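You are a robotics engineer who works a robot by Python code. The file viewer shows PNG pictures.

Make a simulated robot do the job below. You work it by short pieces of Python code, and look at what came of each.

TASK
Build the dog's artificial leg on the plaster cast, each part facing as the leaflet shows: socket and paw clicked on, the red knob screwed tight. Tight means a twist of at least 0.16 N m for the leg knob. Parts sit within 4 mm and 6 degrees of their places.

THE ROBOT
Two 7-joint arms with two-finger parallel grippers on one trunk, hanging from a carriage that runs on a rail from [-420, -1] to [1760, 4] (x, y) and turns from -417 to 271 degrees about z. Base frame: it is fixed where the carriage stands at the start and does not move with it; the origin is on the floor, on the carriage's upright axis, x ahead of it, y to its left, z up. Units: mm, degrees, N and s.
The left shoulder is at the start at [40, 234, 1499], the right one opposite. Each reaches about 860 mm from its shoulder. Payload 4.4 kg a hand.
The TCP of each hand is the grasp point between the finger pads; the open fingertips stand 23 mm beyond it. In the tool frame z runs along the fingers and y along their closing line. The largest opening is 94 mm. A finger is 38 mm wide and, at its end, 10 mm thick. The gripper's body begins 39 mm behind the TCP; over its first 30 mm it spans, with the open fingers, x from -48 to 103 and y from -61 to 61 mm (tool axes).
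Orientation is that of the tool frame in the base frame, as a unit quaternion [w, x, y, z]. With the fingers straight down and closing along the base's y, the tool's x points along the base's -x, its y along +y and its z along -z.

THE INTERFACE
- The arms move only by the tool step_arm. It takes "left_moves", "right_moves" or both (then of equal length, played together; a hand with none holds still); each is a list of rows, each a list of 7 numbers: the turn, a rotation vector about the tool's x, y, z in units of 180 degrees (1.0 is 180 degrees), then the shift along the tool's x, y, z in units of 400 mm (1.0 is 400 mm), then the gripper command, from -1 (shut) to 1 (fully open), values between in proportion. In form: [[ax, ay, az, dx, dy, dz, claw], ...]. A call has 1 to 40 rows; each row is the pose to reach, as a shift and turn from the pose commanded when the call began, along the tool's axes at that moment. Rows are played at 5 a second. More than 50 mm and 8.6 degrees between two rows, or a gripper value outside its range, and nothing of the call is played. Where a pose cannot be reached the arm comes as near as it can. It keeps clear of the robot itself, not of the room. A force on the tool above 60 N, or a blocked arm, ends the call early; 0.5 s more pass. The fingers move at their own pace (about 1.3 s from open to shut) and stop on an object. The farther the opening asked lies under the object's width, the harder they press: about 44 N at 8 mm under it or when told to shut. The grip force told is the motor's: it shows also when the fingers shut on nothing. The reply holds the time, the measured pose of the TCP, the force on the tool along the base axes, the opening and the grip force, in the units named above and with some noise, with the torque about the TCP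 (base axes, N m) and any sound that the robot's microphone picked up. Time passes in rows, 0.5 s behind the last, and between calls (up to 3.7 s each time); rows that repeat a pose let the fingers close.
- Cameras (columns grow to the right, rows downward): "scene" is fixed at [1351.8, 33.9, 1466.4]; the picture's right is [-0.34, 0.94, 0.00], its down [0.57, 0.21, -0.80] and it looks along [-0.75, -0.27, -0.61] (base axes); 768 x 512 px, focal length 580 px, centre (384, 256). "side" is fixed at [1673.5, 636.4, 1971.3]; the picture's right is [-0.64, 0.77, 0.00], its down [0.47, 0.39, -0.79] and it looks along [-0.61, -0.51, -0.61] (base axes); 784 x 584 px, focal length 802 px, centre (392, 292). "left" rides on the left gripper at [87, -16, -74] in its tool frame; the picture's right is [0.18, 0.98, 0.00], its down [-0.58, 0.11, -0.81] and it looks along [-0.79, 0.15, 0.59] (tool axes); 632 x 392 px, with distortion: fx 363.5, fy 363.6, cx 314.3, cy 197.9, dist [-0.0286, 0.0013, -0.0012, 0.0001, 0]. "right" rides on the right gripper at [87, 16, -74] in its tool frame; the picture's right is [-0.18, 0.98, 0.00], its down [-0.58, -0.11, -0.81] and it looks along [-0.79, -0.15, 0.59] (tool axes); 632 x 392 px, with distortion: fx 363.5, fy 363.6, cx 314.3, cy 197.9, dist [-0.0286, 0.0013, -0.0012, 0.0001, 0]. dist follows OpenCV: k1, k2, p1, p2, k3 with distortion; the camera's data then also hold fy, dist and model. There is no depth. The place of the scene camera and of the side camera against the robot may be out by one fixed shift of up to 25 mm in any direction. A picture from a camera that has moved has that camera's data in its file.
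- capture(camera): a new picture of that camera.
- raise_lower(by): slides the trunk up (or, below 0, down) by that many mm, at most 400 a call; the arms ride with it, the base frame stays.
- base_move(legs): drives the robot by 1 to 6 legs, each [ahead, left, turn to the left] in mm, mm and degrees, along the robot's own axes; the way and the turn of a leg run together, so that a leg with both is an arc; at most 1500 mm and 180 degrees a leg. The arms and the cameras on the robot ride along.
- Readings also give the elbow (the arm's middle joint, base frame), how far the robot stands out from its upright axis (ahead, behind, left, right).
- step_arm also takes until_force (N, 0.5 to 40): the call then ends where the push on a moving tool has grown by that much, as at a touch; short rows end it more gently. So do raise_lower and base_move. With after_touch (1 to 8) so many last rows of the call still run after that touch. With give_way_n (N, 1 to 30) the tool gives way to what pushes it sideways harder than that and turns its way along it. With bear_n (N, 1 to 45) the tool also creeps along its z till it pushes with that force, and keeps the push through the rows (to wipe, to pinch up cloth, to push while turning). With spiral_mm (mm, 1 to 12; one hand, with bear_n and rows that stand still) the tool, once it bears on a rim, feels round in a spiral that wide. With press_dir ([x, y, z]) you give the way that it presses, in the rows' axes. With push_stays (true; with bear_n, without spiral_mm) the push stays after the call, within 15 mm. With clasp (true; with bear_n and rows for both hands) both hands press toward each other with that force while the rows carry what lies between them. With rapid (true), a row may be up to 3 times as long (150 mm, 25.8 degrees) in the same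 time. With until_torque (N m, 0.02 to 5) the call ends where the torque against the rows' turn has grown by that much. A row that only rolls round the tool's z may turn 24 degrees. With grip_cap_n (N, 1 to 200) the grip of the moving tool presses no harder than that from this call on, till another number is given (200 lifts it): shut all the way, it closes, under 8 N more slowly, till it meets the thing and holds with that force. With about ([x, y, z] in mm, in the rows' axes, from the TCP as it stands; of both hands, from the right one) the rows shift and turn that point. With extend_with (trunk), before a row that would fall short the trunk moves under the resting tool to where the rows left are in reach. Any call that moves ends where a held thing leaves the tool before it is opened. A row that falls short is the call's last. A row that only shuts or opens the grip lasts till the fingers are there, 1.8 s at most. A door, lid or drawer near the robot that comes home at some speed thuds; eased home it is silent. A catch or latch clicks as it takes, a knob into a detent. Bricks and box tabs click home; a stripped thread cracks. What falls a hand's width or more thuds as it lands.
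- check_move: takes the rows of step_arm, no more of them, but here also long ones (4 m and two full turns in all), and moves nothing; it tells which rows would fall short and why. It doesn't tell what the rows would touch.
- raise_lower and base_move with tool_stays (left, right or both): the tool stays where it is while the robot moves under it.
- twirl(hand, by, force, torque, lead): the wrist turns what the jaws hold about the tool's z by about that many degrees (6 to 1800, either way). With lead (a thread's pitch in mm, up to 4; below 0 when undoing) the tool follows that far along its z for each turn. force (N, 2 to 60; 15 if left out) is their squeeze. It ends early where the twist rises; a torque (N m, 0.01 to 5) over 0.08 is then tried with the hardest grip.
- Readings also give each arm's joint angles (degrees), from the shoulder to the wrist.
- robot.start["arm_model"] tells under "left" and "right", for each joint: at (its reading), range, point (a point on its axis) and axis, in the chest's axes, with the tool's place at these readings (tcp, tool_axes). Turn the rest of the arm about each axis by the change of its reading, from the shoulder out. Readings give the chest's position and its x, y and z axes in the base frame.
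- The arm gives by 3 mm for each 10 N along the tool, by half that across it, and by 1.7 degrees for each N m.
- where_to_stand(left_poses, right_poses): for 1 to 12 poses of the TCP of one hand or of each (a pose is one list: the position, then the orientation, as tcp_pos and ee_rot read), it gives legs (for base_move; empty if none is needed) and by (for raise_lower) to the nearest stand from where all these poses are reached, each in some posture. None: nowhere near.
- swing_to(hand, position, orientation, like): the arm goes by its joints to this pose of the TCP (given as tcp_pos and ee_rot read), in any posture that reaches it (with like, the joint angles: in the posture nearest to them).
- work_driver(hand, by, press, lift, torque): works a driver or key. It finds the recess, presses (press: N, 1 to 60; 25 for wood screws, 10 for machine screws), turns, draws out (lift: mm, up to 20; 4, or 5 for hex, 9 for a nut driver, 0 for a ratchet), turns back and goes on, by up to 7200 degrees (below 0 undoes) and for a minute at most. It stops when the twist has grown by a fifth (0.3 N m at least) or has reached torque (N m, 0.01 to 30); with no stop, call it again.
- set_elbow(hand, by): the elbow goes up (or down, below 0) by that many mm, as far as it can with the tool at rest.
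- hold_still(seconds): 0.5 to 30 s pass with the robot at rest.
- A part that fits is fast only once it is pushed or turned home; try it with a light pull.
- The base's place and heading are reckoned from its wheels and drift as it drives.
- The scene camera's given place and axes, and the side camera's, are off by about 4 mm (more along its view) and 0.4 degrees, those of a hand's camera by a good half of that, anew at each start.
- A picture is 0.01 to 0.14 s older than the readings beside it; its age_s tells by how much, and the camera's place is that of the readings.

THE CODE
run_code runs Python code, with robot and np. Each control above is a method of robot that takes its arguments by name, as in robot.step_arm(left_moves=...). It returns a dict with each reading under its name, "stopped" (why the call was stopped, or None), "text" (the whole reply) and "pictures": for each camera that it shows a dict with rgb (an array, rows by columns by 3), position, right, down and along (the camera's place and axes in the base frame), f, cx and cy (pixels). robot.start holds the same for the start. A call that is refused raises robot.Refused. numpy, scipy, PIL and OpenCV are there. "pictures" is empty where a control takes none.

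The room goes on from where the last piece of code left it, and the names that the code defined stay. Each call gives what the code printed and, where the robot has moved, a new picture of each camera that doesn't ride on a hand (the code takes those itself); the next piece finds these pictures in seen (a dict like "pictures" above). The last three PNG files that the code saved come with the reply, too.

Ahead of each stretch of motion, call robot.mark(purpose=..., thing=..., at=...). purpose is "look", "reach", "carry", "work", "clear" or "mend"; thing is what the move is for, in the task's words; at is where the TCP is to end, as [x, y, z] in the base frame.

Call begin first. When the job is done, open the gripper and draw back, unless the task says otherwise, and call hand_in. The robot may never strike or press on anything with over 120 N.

Request:
begin()

```text
The code runs in /workdir/runs/start0.
t: 0.0
left_tcp_pos: [445.6, 56.2, 1171.7]
left_ee_rot: [-0.001, 0.001, 1.0, 0.0]
left_force: [-0.4, 0.9, 1.0]
left_torque: [-0.01, 0.0, 0.02]
left_width: 93.9
left_gripper_force: 0.1
left_joint angles: [40.1, 17.9, -54.7, 106.1, 45.5, -112.0, 63.8]
left_elbow: [288.0, 324.1, 1230.0]
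right_tcp_pos: [267.6, -268.9, 1113.8]
right_ee_rot: [-0.001, 0.0, 1.0, 0.0]
right_force: [-0.4, -0.4, -0.1]
right_torque: [0.01, -0.01, -0.02]
right_width: 94.1
right_gripper_force: 0.0
right_joint angles: [-14.0, 26.7, -8.4, 136.6, 25.8, -114.9, 27.3]
right_elbow: [-13.0, -399.1, 1166.5]
trunk travel left (down, up): [-636.0, 134.0]
robot x, y, heading: [2.5, -0.8, -0.0]
stands out: [497.0, 94.0, 399.0, 471.0]
chest position: [1.0, 0.2, 1499.6]
chest axes: [[1.0, 0.0, 0.0], [0.0, 1.0, 0.0], [0.0, 0.0, 1.0]]
at 0 s; pictures: scene, side
```

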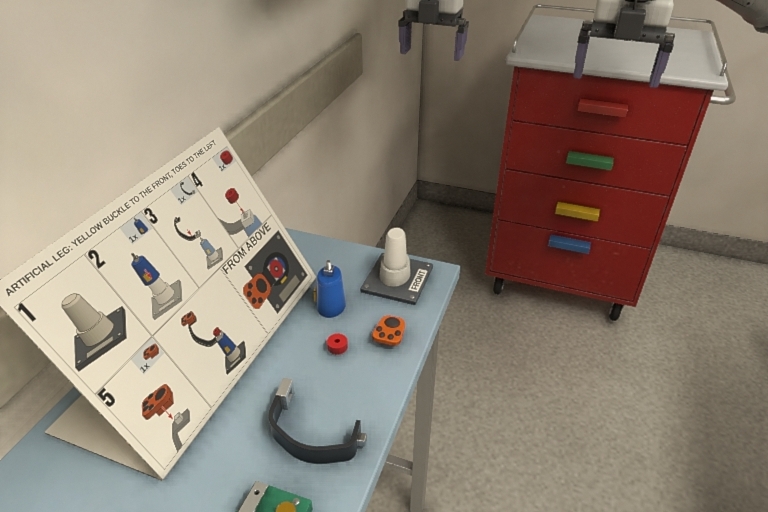

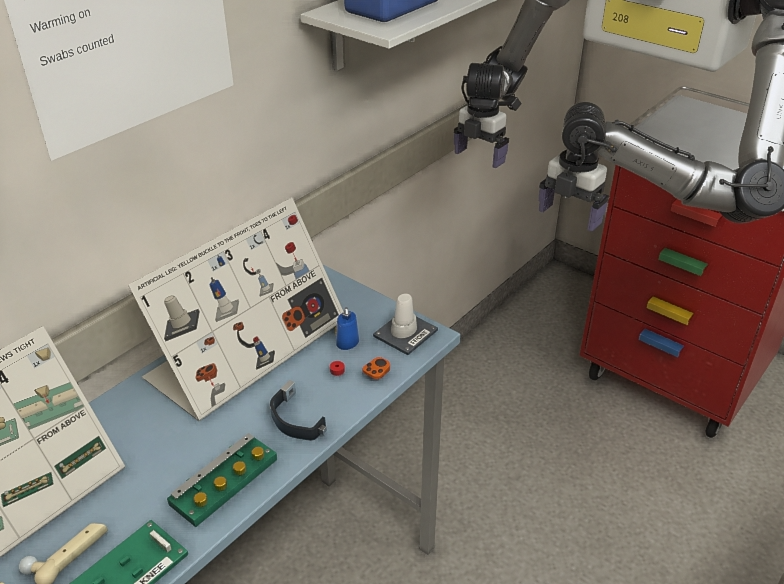

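```python
from PIL import Image
import cv2, json
print(robot.start.keys())
P=robot.start['pictures']
for k,v in P.items():
    print(k,{a:b for a,b in v.items() if a!='rgb'}, v['rgb'].shape)
print(robot.start['arm_model'])
def crop(img,box,s,name):
    im=Image.fromarray(img).crop(box)
    im=im.resize((int(im.width*s),int(im.height*s)),Image.LANCZOS); im.save(name)
crop(P['scene']['rgb'],(0,120,330,490),3.5,'a.png')
crop(P['scene']['rgb'],(250,210,470,480),5,'b.png')
crop(P['side']['rgb'],(120,190,470,460),4,'c.png')
```

```text
dict_keys(['stopped', 'text', 't', 'left_tcp_pos', 'left_ee_rot', 'left_force', 'left_torque', 'left_width', 'left_gripper_force', 'left_joint angles', 'left_elbow', 'right_tcp_pos', 'right_ee_rot', 'right_force', 'right_torque', 'right_width', 'right_gripper_force', 'right_joint angles', 'right_elbow', 'trunk travel left (down, up)', 'robot x, y, heading', 'stands out', 'chest position', 'chest axes', 'pictures', 'arm_model'])
scene {'position': array([1351.8,   33.9, 1466.4]), 'right': array([-0.3434,  0.9392,  0.    ]), 'down': array([ 0.5689,  0.208 , -0.7957]), 'along': array([-0.7473, -0.2732, -0.6057]), 'f': 579.8, 'cx': 384.0, 'cy': 256.0, 'age_s': 0.055} (512, 768, 3)
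right {'position': array([ 182. , -254.2, 1189.1]), 'right': array([0.184 , 0.9829, 0.0012]), 'down': array([ 0.5818, -0.1099,  0.8059]), 'along': array([ 0.7923, -0.1475, -0.592 ]), 'f': 363.5, 'cx': 314.3, 'cy': 197.9, 'fy': 363.6, 'dist': array([-0.0286,  0.0013, -0.0012,  0.0001,  0.    ]), 'model': 'radial', 'age_s': 0.041} (392, 632, 3)
left {'position': array([ 359.4,   40.7, 1247. ]), 'right': array([-1.848e-01,  9.828e-01,  9.000e-04]), 'down': array([0.5816, 0.1086, 0.8062]), 'along': array([ 0.7922,  0.1494, -0.5917]), 'f': 363.5, 'cx': 314.3, 'cy': 197.9, 'fy': 363.6, 'dist': array([-0.0286,  0.0013, -0.0012,  0.0001,  0.    ]), 'model': 'radial', 'age_s': 0.033} (392, 632, 3)
side {'position': array([1673.5,  636.4, 1971.3]), 'right': array([-0.6403,  0.7681,  0.    ]), 'down': array([ 0.4685,  0.3905, -0.7925]), 'along': array([-0.6087, -0.5074, -0.6099]), 'f': 802.3, 'cx': 392.0, 'cy': 292.0, 'age_s': 0.044} (584, 784, 3)
{'left': {'at': [40.06, 17.88, -54.73, 106.11, 45.49, -112.02, 63.8], 'range': [[-66.0, 170.0], [-23.0, 147.0], [-147.0, 147.0], [2.0, 144.0], [-164.0, 164.0], [-115.0, 115.0], [-172.0, 172.0]], 'point': [[40.0, 161.4, 0.0], [40.0, 234.4, 0.0], [108.8, 268.8, -81.8], [288.2, 325.0, -267.2], [354.5, 240.9, -248.5], [445.2, 56.8, -165.5], [445.2, 56.8, -220.5]], 'axis': [[0.0, -1.0, 0.0], [0.7654, 0.0, 0.6435], [-0.6125, -0.307, 0.7285], [-0.5109, -0.5495, -0.6611], [-0.4095, 0.8317, -0.3748], [-0.8971, -0.4417, 0.0], [0.0001, -0.0001, 1.0]], 'slides': [False, False, False, False, False, False, False], 'tcp': [445.2, 56.8, -327.5], 'tool_axes': [[-1.0, -0.0002, 0.0001], [-0.0002, 1.0, 0.0001], [-0.0001, 0.0001, -1.0]]}, 'right': {'at': [-14.04, 26.68, -8.44, 136.59, 25.83, -114.89, 27.32], 'range': [[-66.0, 170.0], [-23.0, 147.0], [-147.0,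 147.0], [2.0, 144.0], [-164.0, 164.0], [-115.0, 115.0], [-172.0, 172.0]], 'point': [[40.0, -161.4, 0.0], [40.0, -234.3, 0.0], [15.6, -284.8, -97.4], [-11.7, -398.4, -334.1], [89.0, -361.7, -315.8], [267.4, -269.6, -222.7], [267.4, -269.6, -277.7]], 'axis': [[0.0, -1.0, 0.0], [-0.9701, 0.0, 0.2427], [-0.2168, -0.449, -0.8668], [0.2502, -0.8838, 0.3953], [0.806, 0.4163, 0.4208], [0.459, -0.8885, 0.0], [0.0, 0.0, -1.0]], 'slides': [False, False, False, False, False, False, False], 'tcp': [267.4, -269.6, -384.7], 'tool_axes': [[-1.0, 0.0, 0.0], [0.0, 1.0, 0.0], [0.0, 0.0, -1.0]]}}
at 0 s; pictures: a.png, b.png, c.png
```

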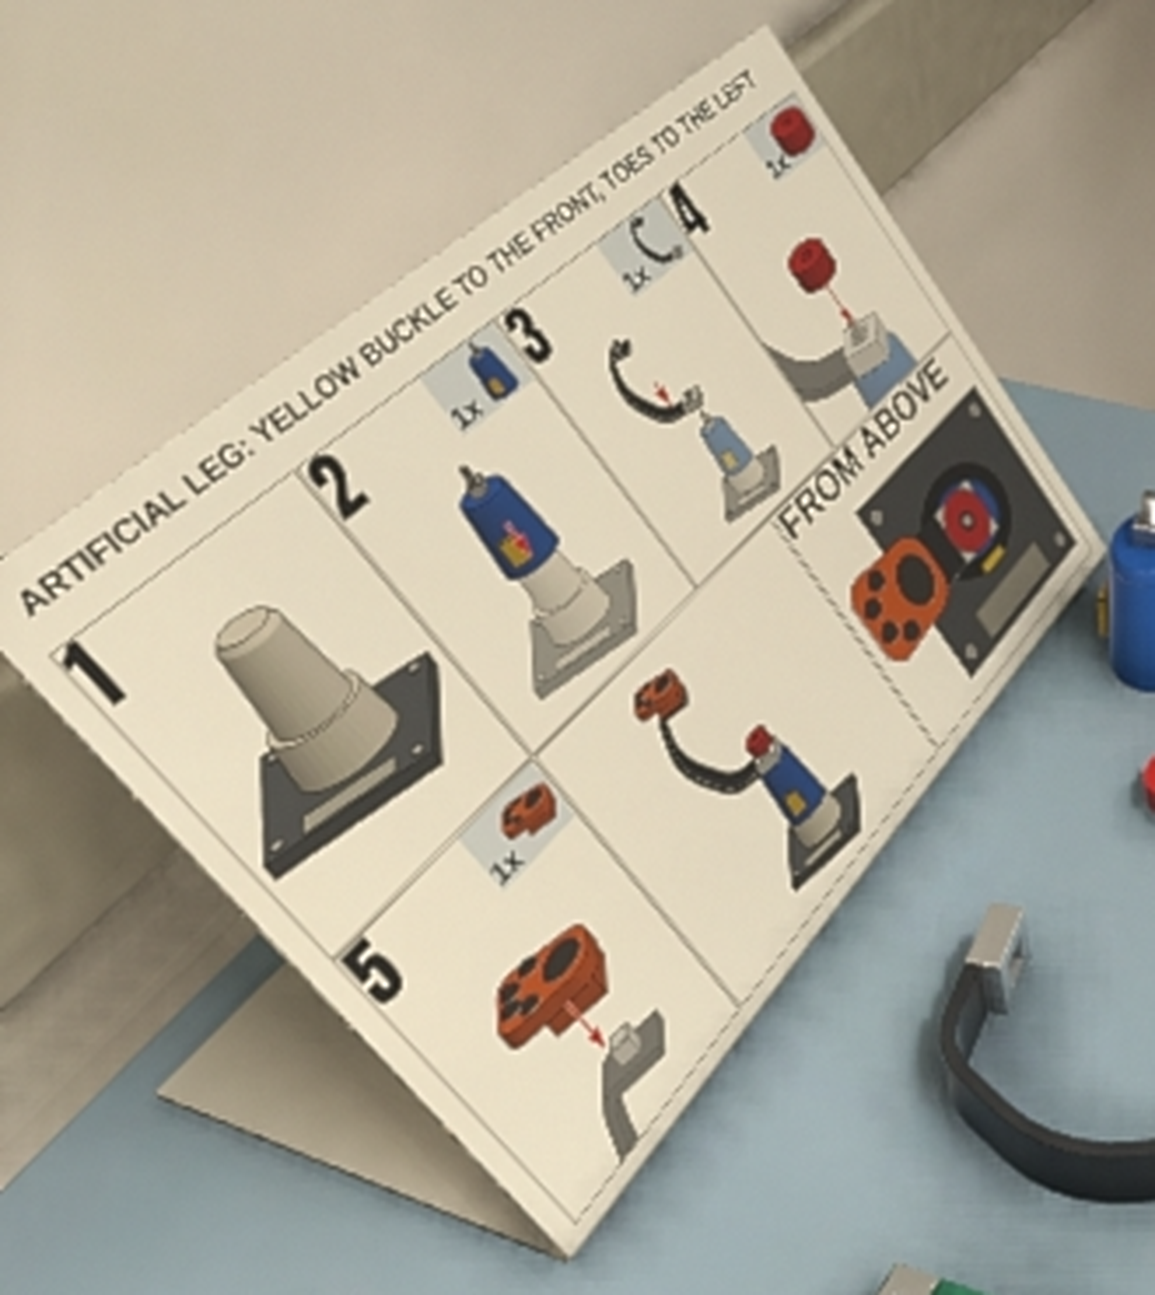

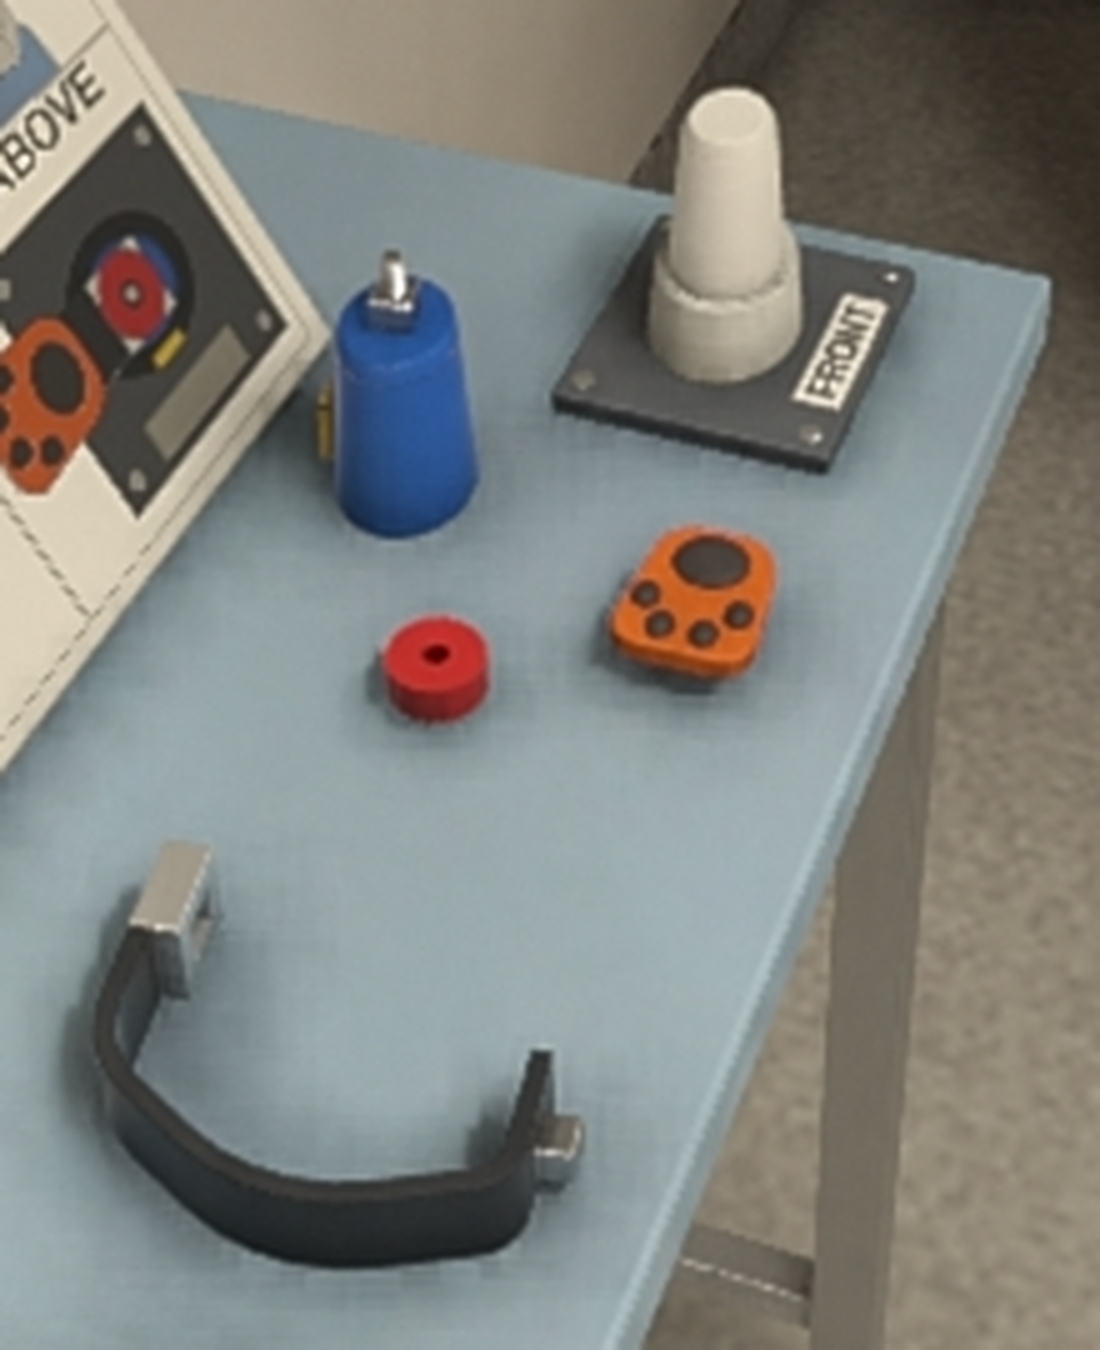

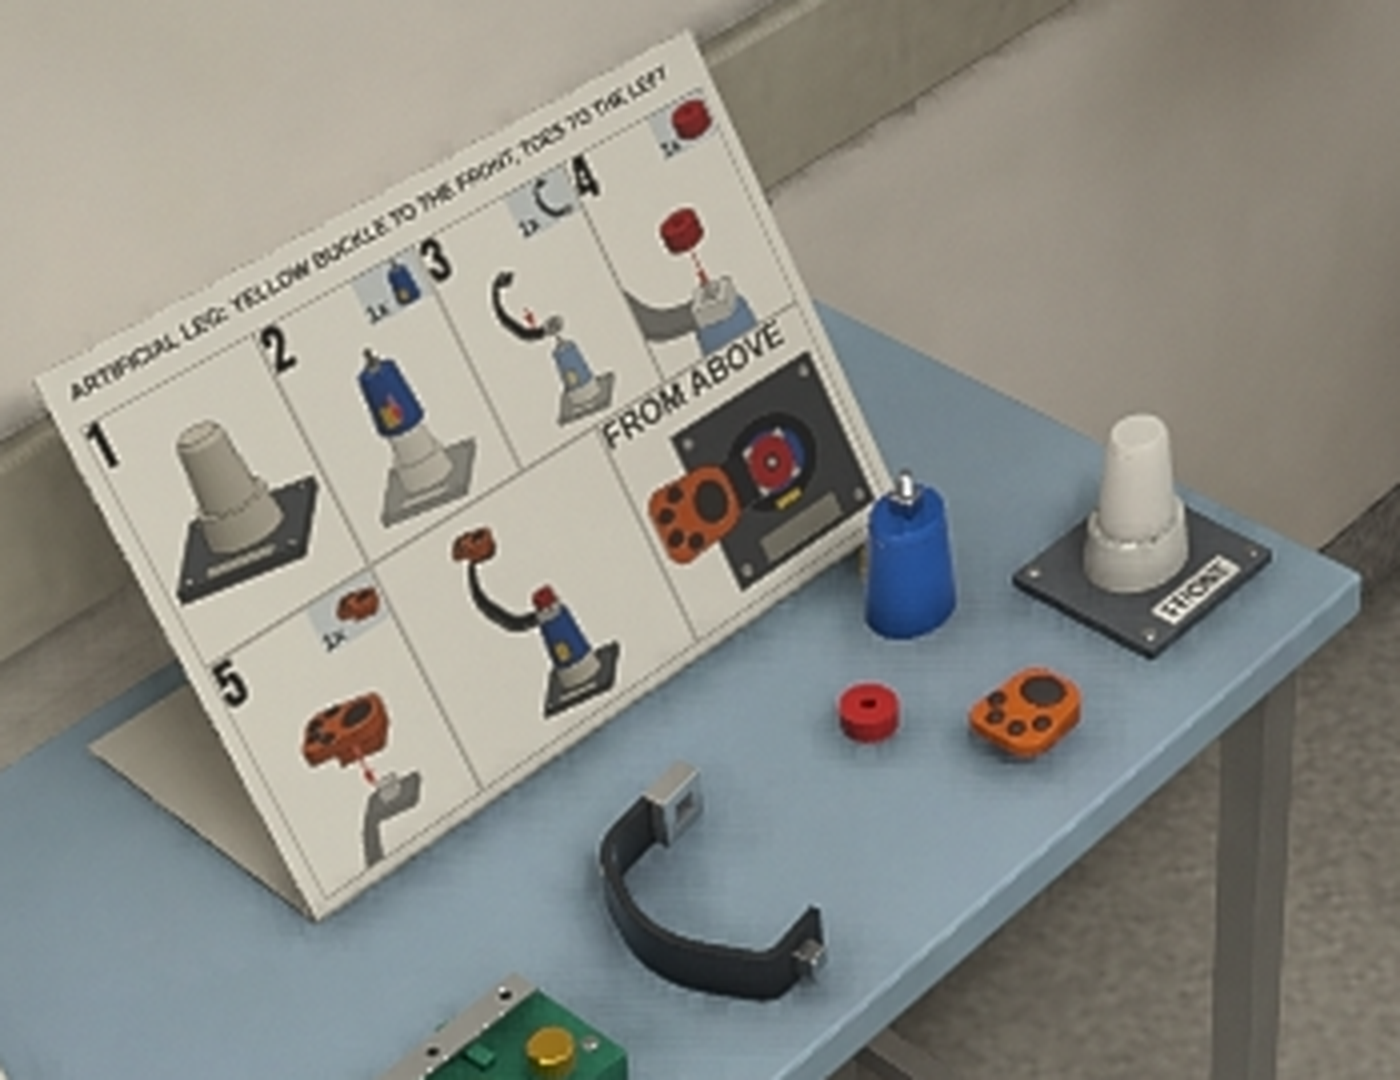

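```python
def ray(c,u,v):
    if 'dist' in c:
        K=np.array([[c['f'],0,c['cx']],[0,c['fy'],c['cy']],[0,0,1]])
        p=cv2.undistortPoints(np.array([[[u,v]]],float),K,np.array(c['dist'],float))[0,0]
        x,y=p
    else:
        x=(u-c['cx'])/c['f']; y=(v-c['cy'])/c['f']
    d=np.array(c['along'])+x*np.array(c['right'])+y*np.array(c['down'])
    return np.array(c['position'],float), d/np.linalg.norm(d)
def proj(c,p):
    d=np.array(p,float)-c['position']
    x=d@c['right']/(d@c['along']); y=d@c['down']/(d@c['along'])
    if 'dist' in c:
        k1,k2,p1,p2,k3=c['dist']; r2=x*x+y*y; k=1+k1*r2+k2*r2*r2+k3*r2**3
        x,y=x*k+2*p1*x*y+p2*(r2+2*x*x), y*k+p1*(r2+2*y*y)+2*p2*x*y
        return np.array([c['f']*x+c['cx'],c['fy']*y+c['cy']])
    return np.array([c['f']*x+c['cx'],c['f']*y+c['cy']])
def tri(obs):
    A=np.zeros((3,3));b=np.zeros(3);R=[]
    for c,u,v in obs:
        o,d=ray(c,u,v);M=np.eye(3)-np.outer(d,d);A+=M;b+=M@o;R.append((o,M))
    p=np.linalg.solve(A,b)
    return p,[round(float(np.linalg.norm(M@(p-o))),1) for o,M in R]
def onz(c,u,v,z):
    o,d=ray(c,u,v); return o+d*(z-o[2])/d[2]
S0=P['scene'];D0=P['side']
def b2(x,y): return (250+x/5-0.5,210+y/5-0.5)
def c2(x,y): return (120+x/4-0.5,190+y/4-0.5)
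pts={'cast top':((727,117),(1139,431)),'plate c1':((553,397),(1014,577)),'plate c2':((828,460),(1151,651)),'plate c3':((914,270),(1271,550)),
'stud top':((392,256),(906,474)),'knob hole':((436,654),(868,704)),'paw pad':((712,560),(1043,689)),'blade block corner':((213,845),(699,770)),'blade tip':((541,1052),(815,908)),
'table corner':((1048,282),(1360,577)),'peg':((565,1135),(811,955))}
np.set_printoptions(precision=1,suppress=True)
for k,(a,b) in pts.items():
    print(k,*tri([(S0,*b2(*a)),(D0,*c2(*b))]))
def a2(x,y): return (0+x/3.5-0.5,120+y/3.5-0.5)
for k,(a,b) in {'leaf TR':((768,26),(689,32)),'leaf BL':((568,1258),(317,920))}.items():
    print(k,*tri([(S0,*a2(*a)),(D0,*c2(*b))]))
Image.fromarray(np.vstack([P['left']['rgb'],P['right']['rgb']])).save('a.png')
```

```text
cast top [ 608.5 -217.4  912.1] [4.3, 4.3]
plate c1 [ 662.  -260.9  820.3] [4.4, 4.4]
plate c2 [ 662.7 -162.8  822.2] [4.4, 4.4]
plate c3 [ 555.3 -164.3  822.8] [4.4, 4.4]
stud top [ 713.4 -291.3  909.8] [4.9, 4.9]
knob hole [ 794.1 -246.5  827.7] [4.6, 4.6]
paw pad [ 732.1 -179.3  833.8] [4.3, 4.3]
blade block corner [ 890.7 -272.3  835.4] [4.7, 4.7]
blade tip [ 922.4 -160.6  834.5] [4.0, 4.0]
table corner [ 530.4 -120.4  810.7] [4.4, 4.4]
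peg [ 938.  -148.3  824. ] [4.9, 4.9]
leaf TR [ 677.7 -473.5 1092.2] [3.0, 3.0]
leaf BL [1057.  -381.2  783. ] [2.7, 2.7]
at 0 s; pictures: a.png
```

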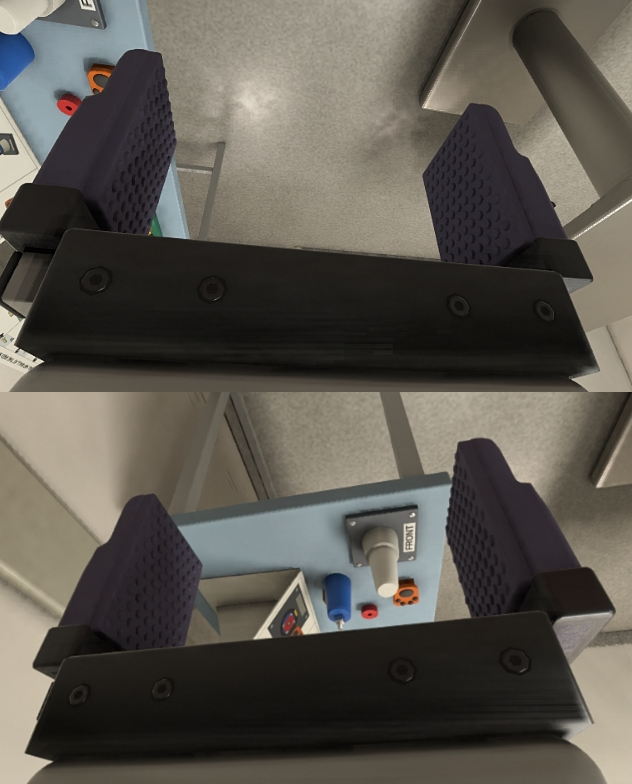

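```python
def multi(cam,n=8):
    L=[robot.capture(camera=cam)['pictures'][cam] for i in range(n)]
    c=dict(L[-1]); c['rgb']=np.clip(np.mean([l['rgb'].astype(float) for l in L],0)+.5,0,255).astype(np.uint8); return c
S0=multi('scene');D0=multi('side')
def rect(img,src,name,W=1500,H=1150):
    M=cv2.getPerspectiveTransform(np.float32(src),np.float32([[0,0],[W,0],[W,H],[0,H]]))
    Image.fromarray(cv2.warpPerspective(img,M,(W,H),flags=cv2.INTER_LANCZOS4)).save(name)
rect(S0['rgb'],[a2(-45,590),a2(768,26),b2(332,340),a2(568,1258)],'a.png')
rect(D0['rgb'],[c2(32,378),c2(689,32),c2(915,505),c2(317,920)],'b.png')
crop(P['right']['rgb'],(290,90,460,250),7,'c.png')
r=robot.capture(camera='right');print(r['text'])
```

```text
taken
at 0 s; pictures: a.png, b.png, c.png
```

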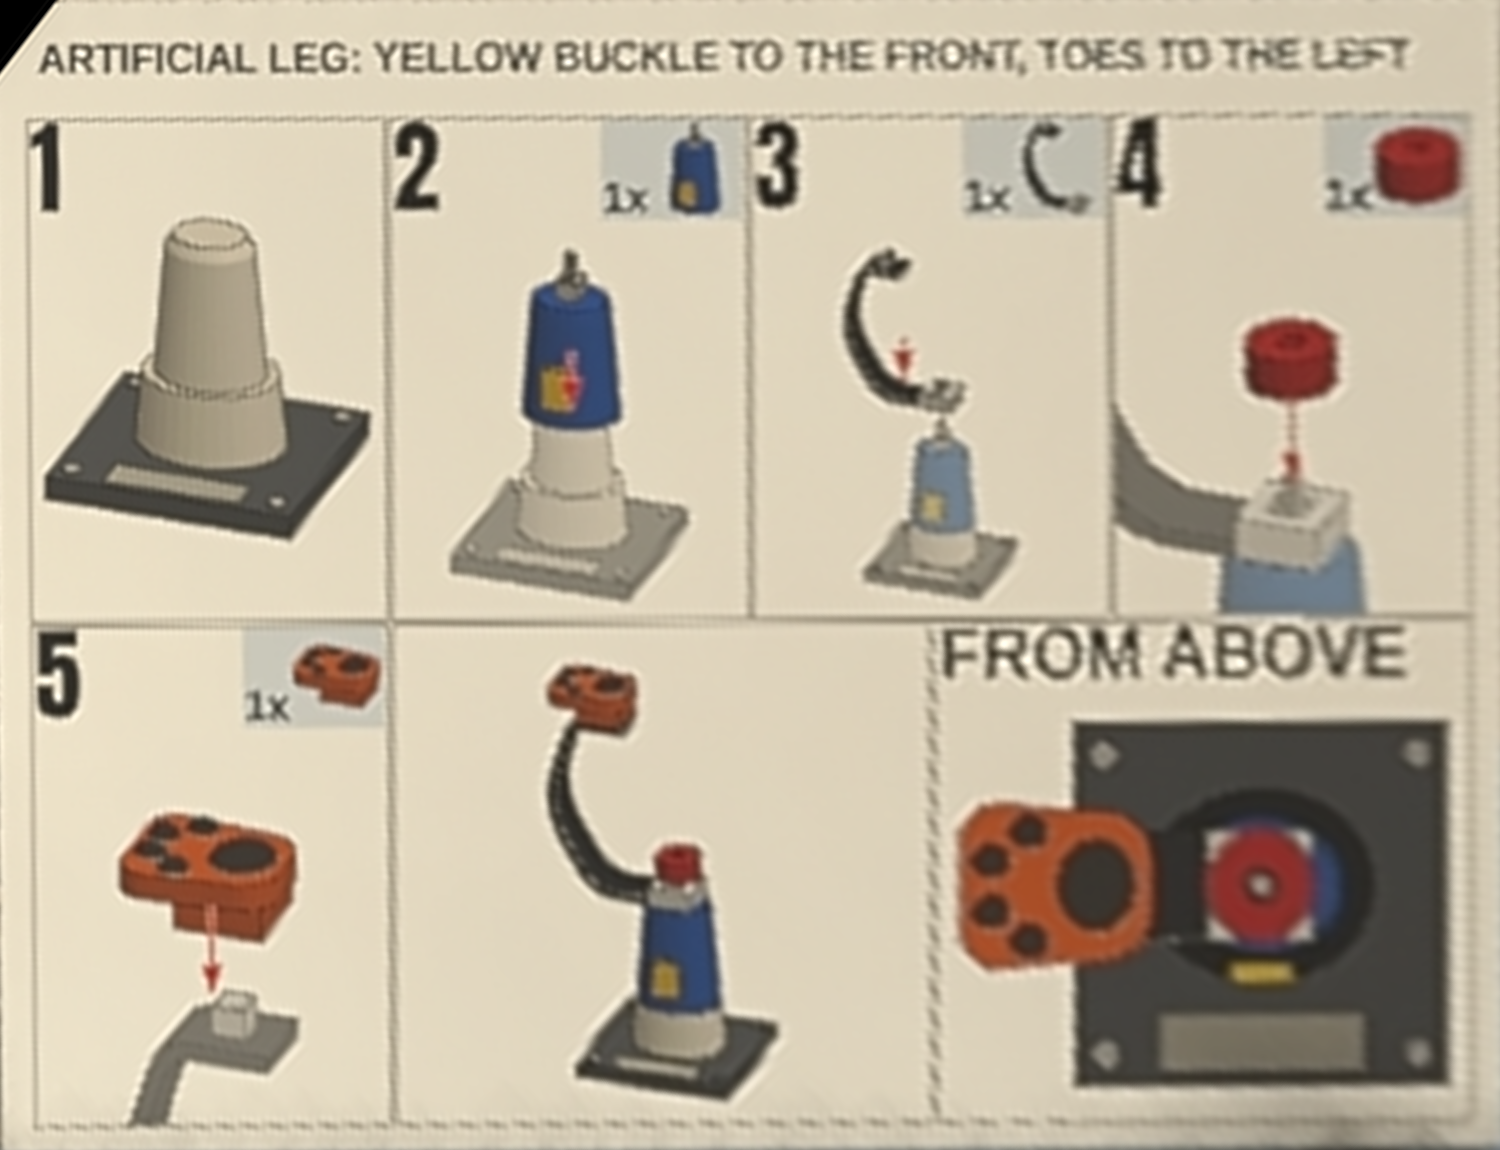

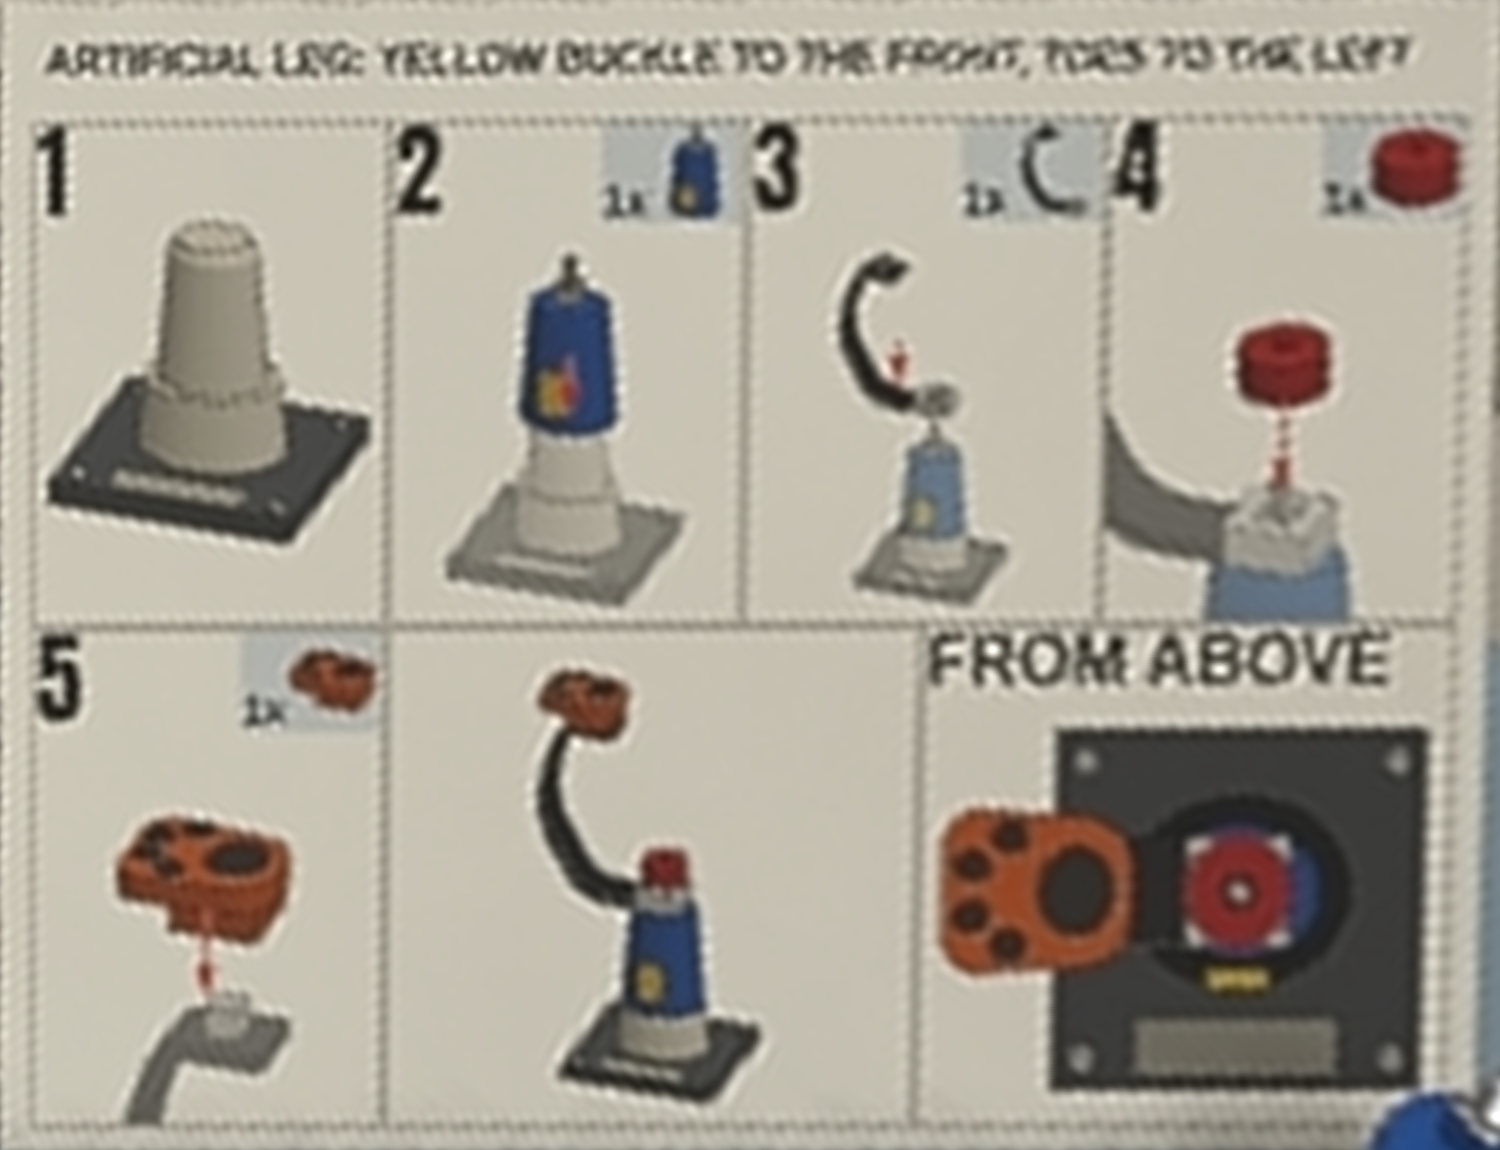

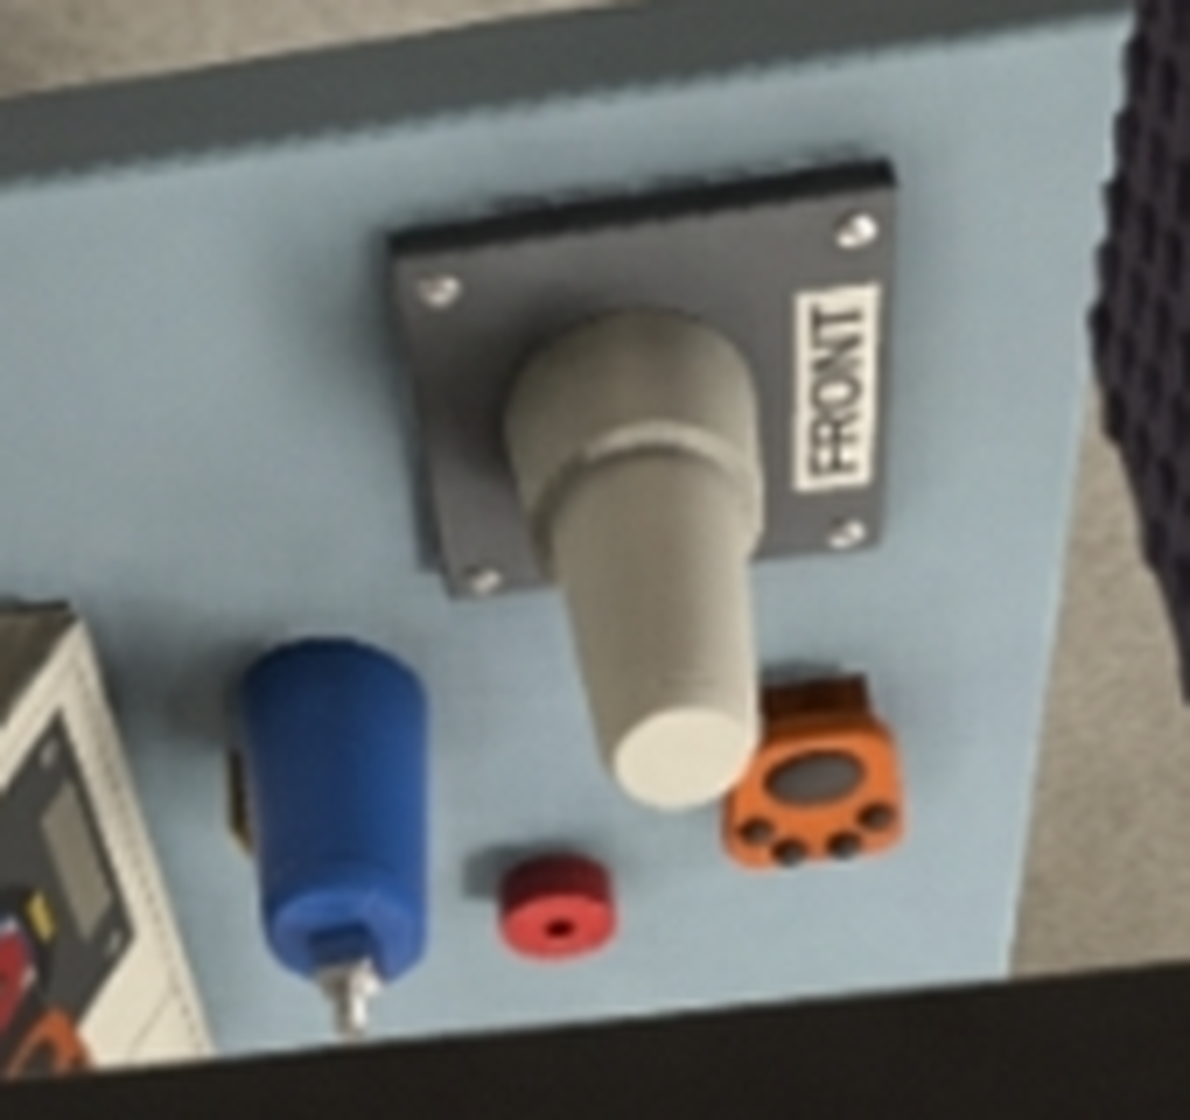

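```python
from PIL import ImageDraw
R0=multi('right');L0=multi('left')
def zoom(c,box,s,name=None,pts=None,lines=None,step=10,gamma=1.0):
    img=c['rgb']
    if gamma!=1: img=(255*(img/255.)**gamma).astype(np.uint8)
    im=Image.fromarray(img).crop(box); im=im.resize((im.width*s,im.height*s),Image.BICUBIC)
    d=ImageDraw.Draw(im)
    T=lambda u,v:((u-box[0]+.5)*s,(v-box[1]+.5)*s)
    for u in range((box[0]//step+1)*step,box[2],step):
        x,_=T(u,0); d.line([x,0,x,8],fill=(255,255,0)); d.text((x+2,8),str(u),fill=(255,255,0))
    for v in range((box[1]//step+1)*step,box[3],step):
        _,y=T(0,v); d.line([0,y,8,y],fill=(255,255,0)); d.text((10,y-5),str(v),fill=(255,255,0))
    for p in (pts or []):
        x,y=T(*proj(c,p)); d.ellipse([x-3,y-3,x+3,y+3],outline=(255,0,255))
    for l in (lines or []):
        d.line([T(*proj(c,p)) for p in l],fill=(0,255,0),width=1)
    if name: im.save(name)
    return im
zoom(S0,(300,215,440,365),8,'a.png');zoom(D0,(320,280,460,390),9,'b.png');zoom(L0,(0,0,130,130),8,'c.png')
```

```text
at 0 s; pictures: a.png, b.png, c.png
```

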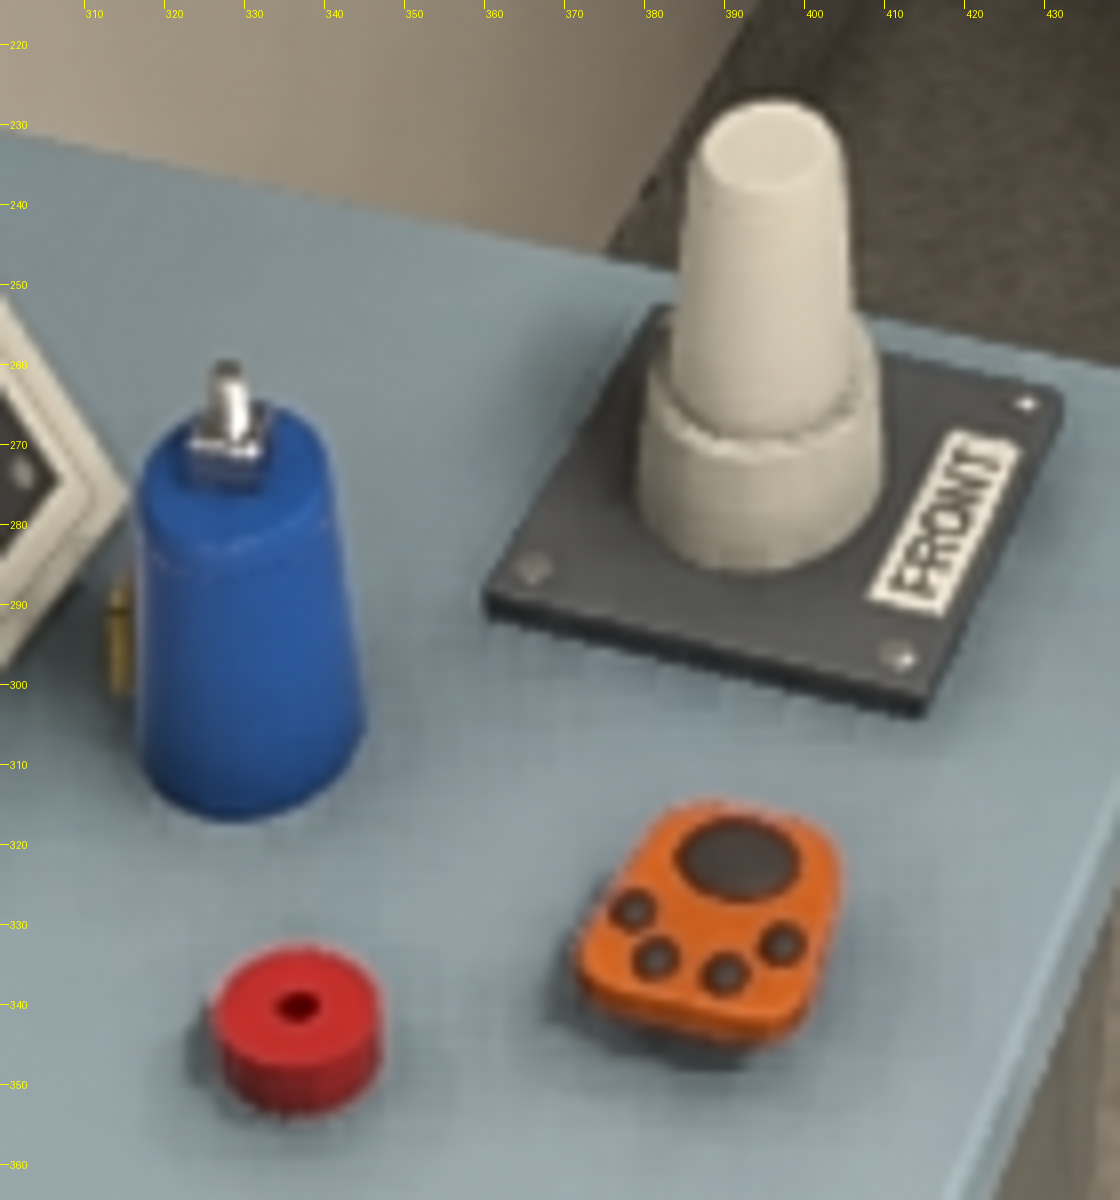

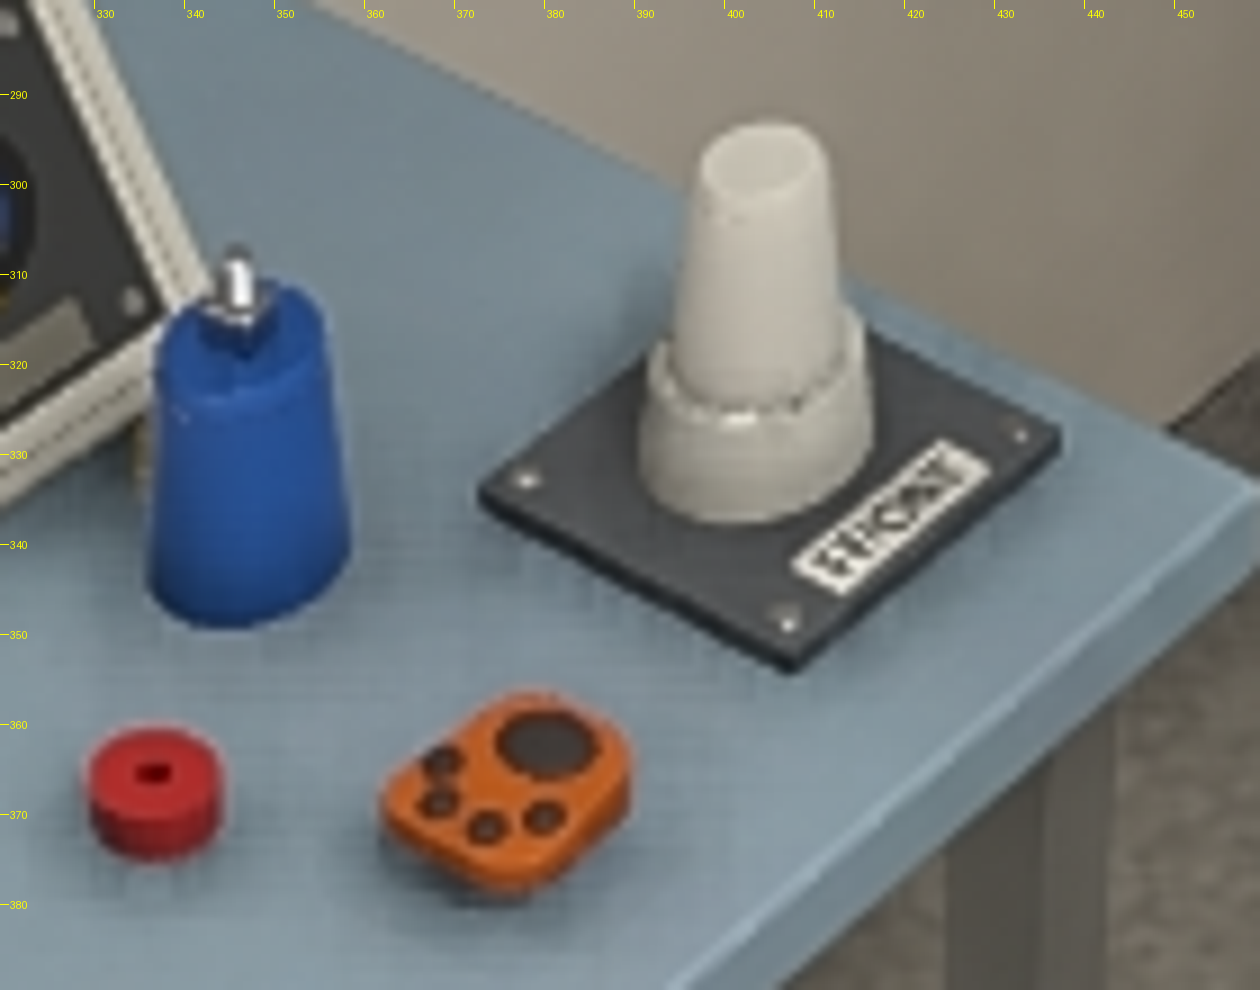

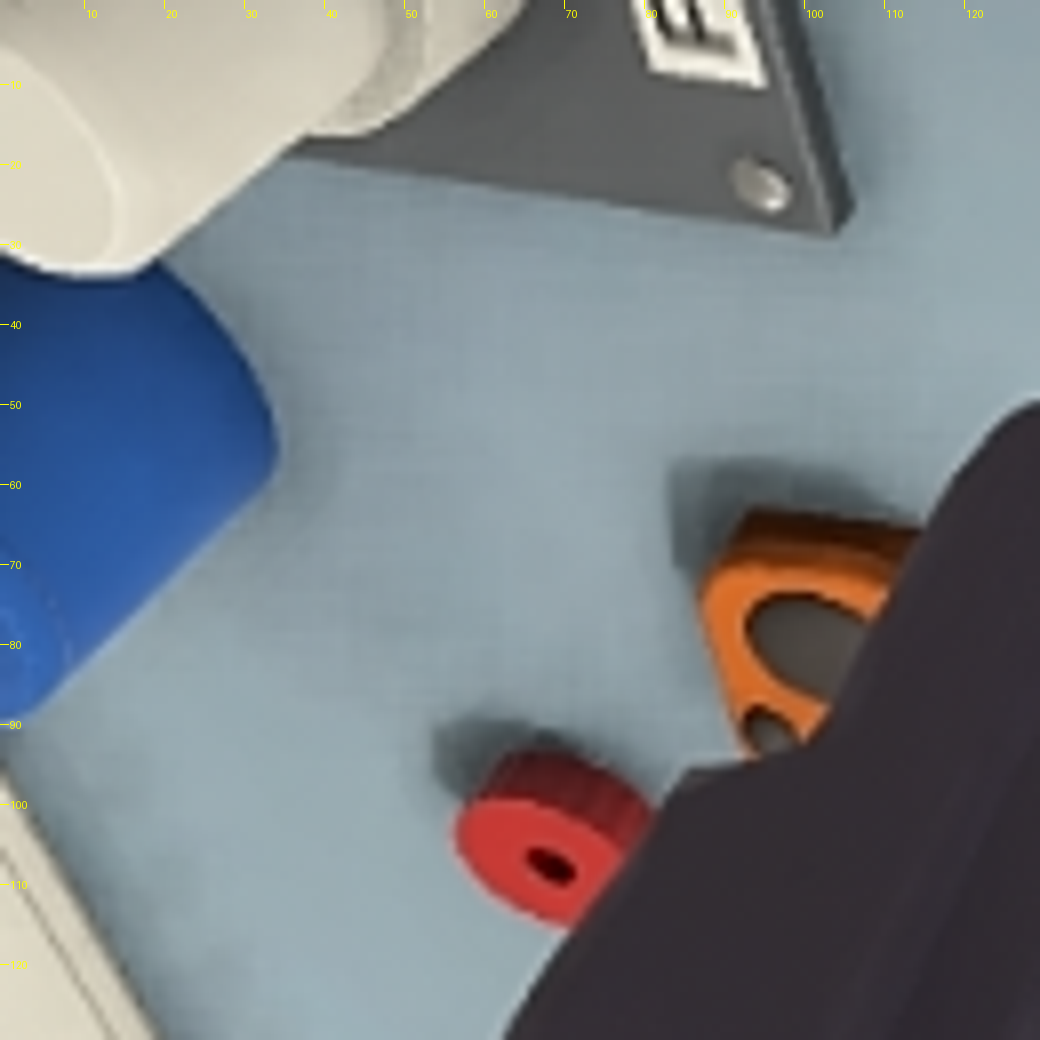

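```python
zoom(S0,(255,370,380,475),10,'a.png',gamma=.7);zoom(D0,(260,372,340,450),14,'b.png',gamma=.7);zoom(D0,(430,20,680,250),5,'c.png',gamma=.7)
```

```text
at 0 s; pictures: a.png, b.png, c.png
```

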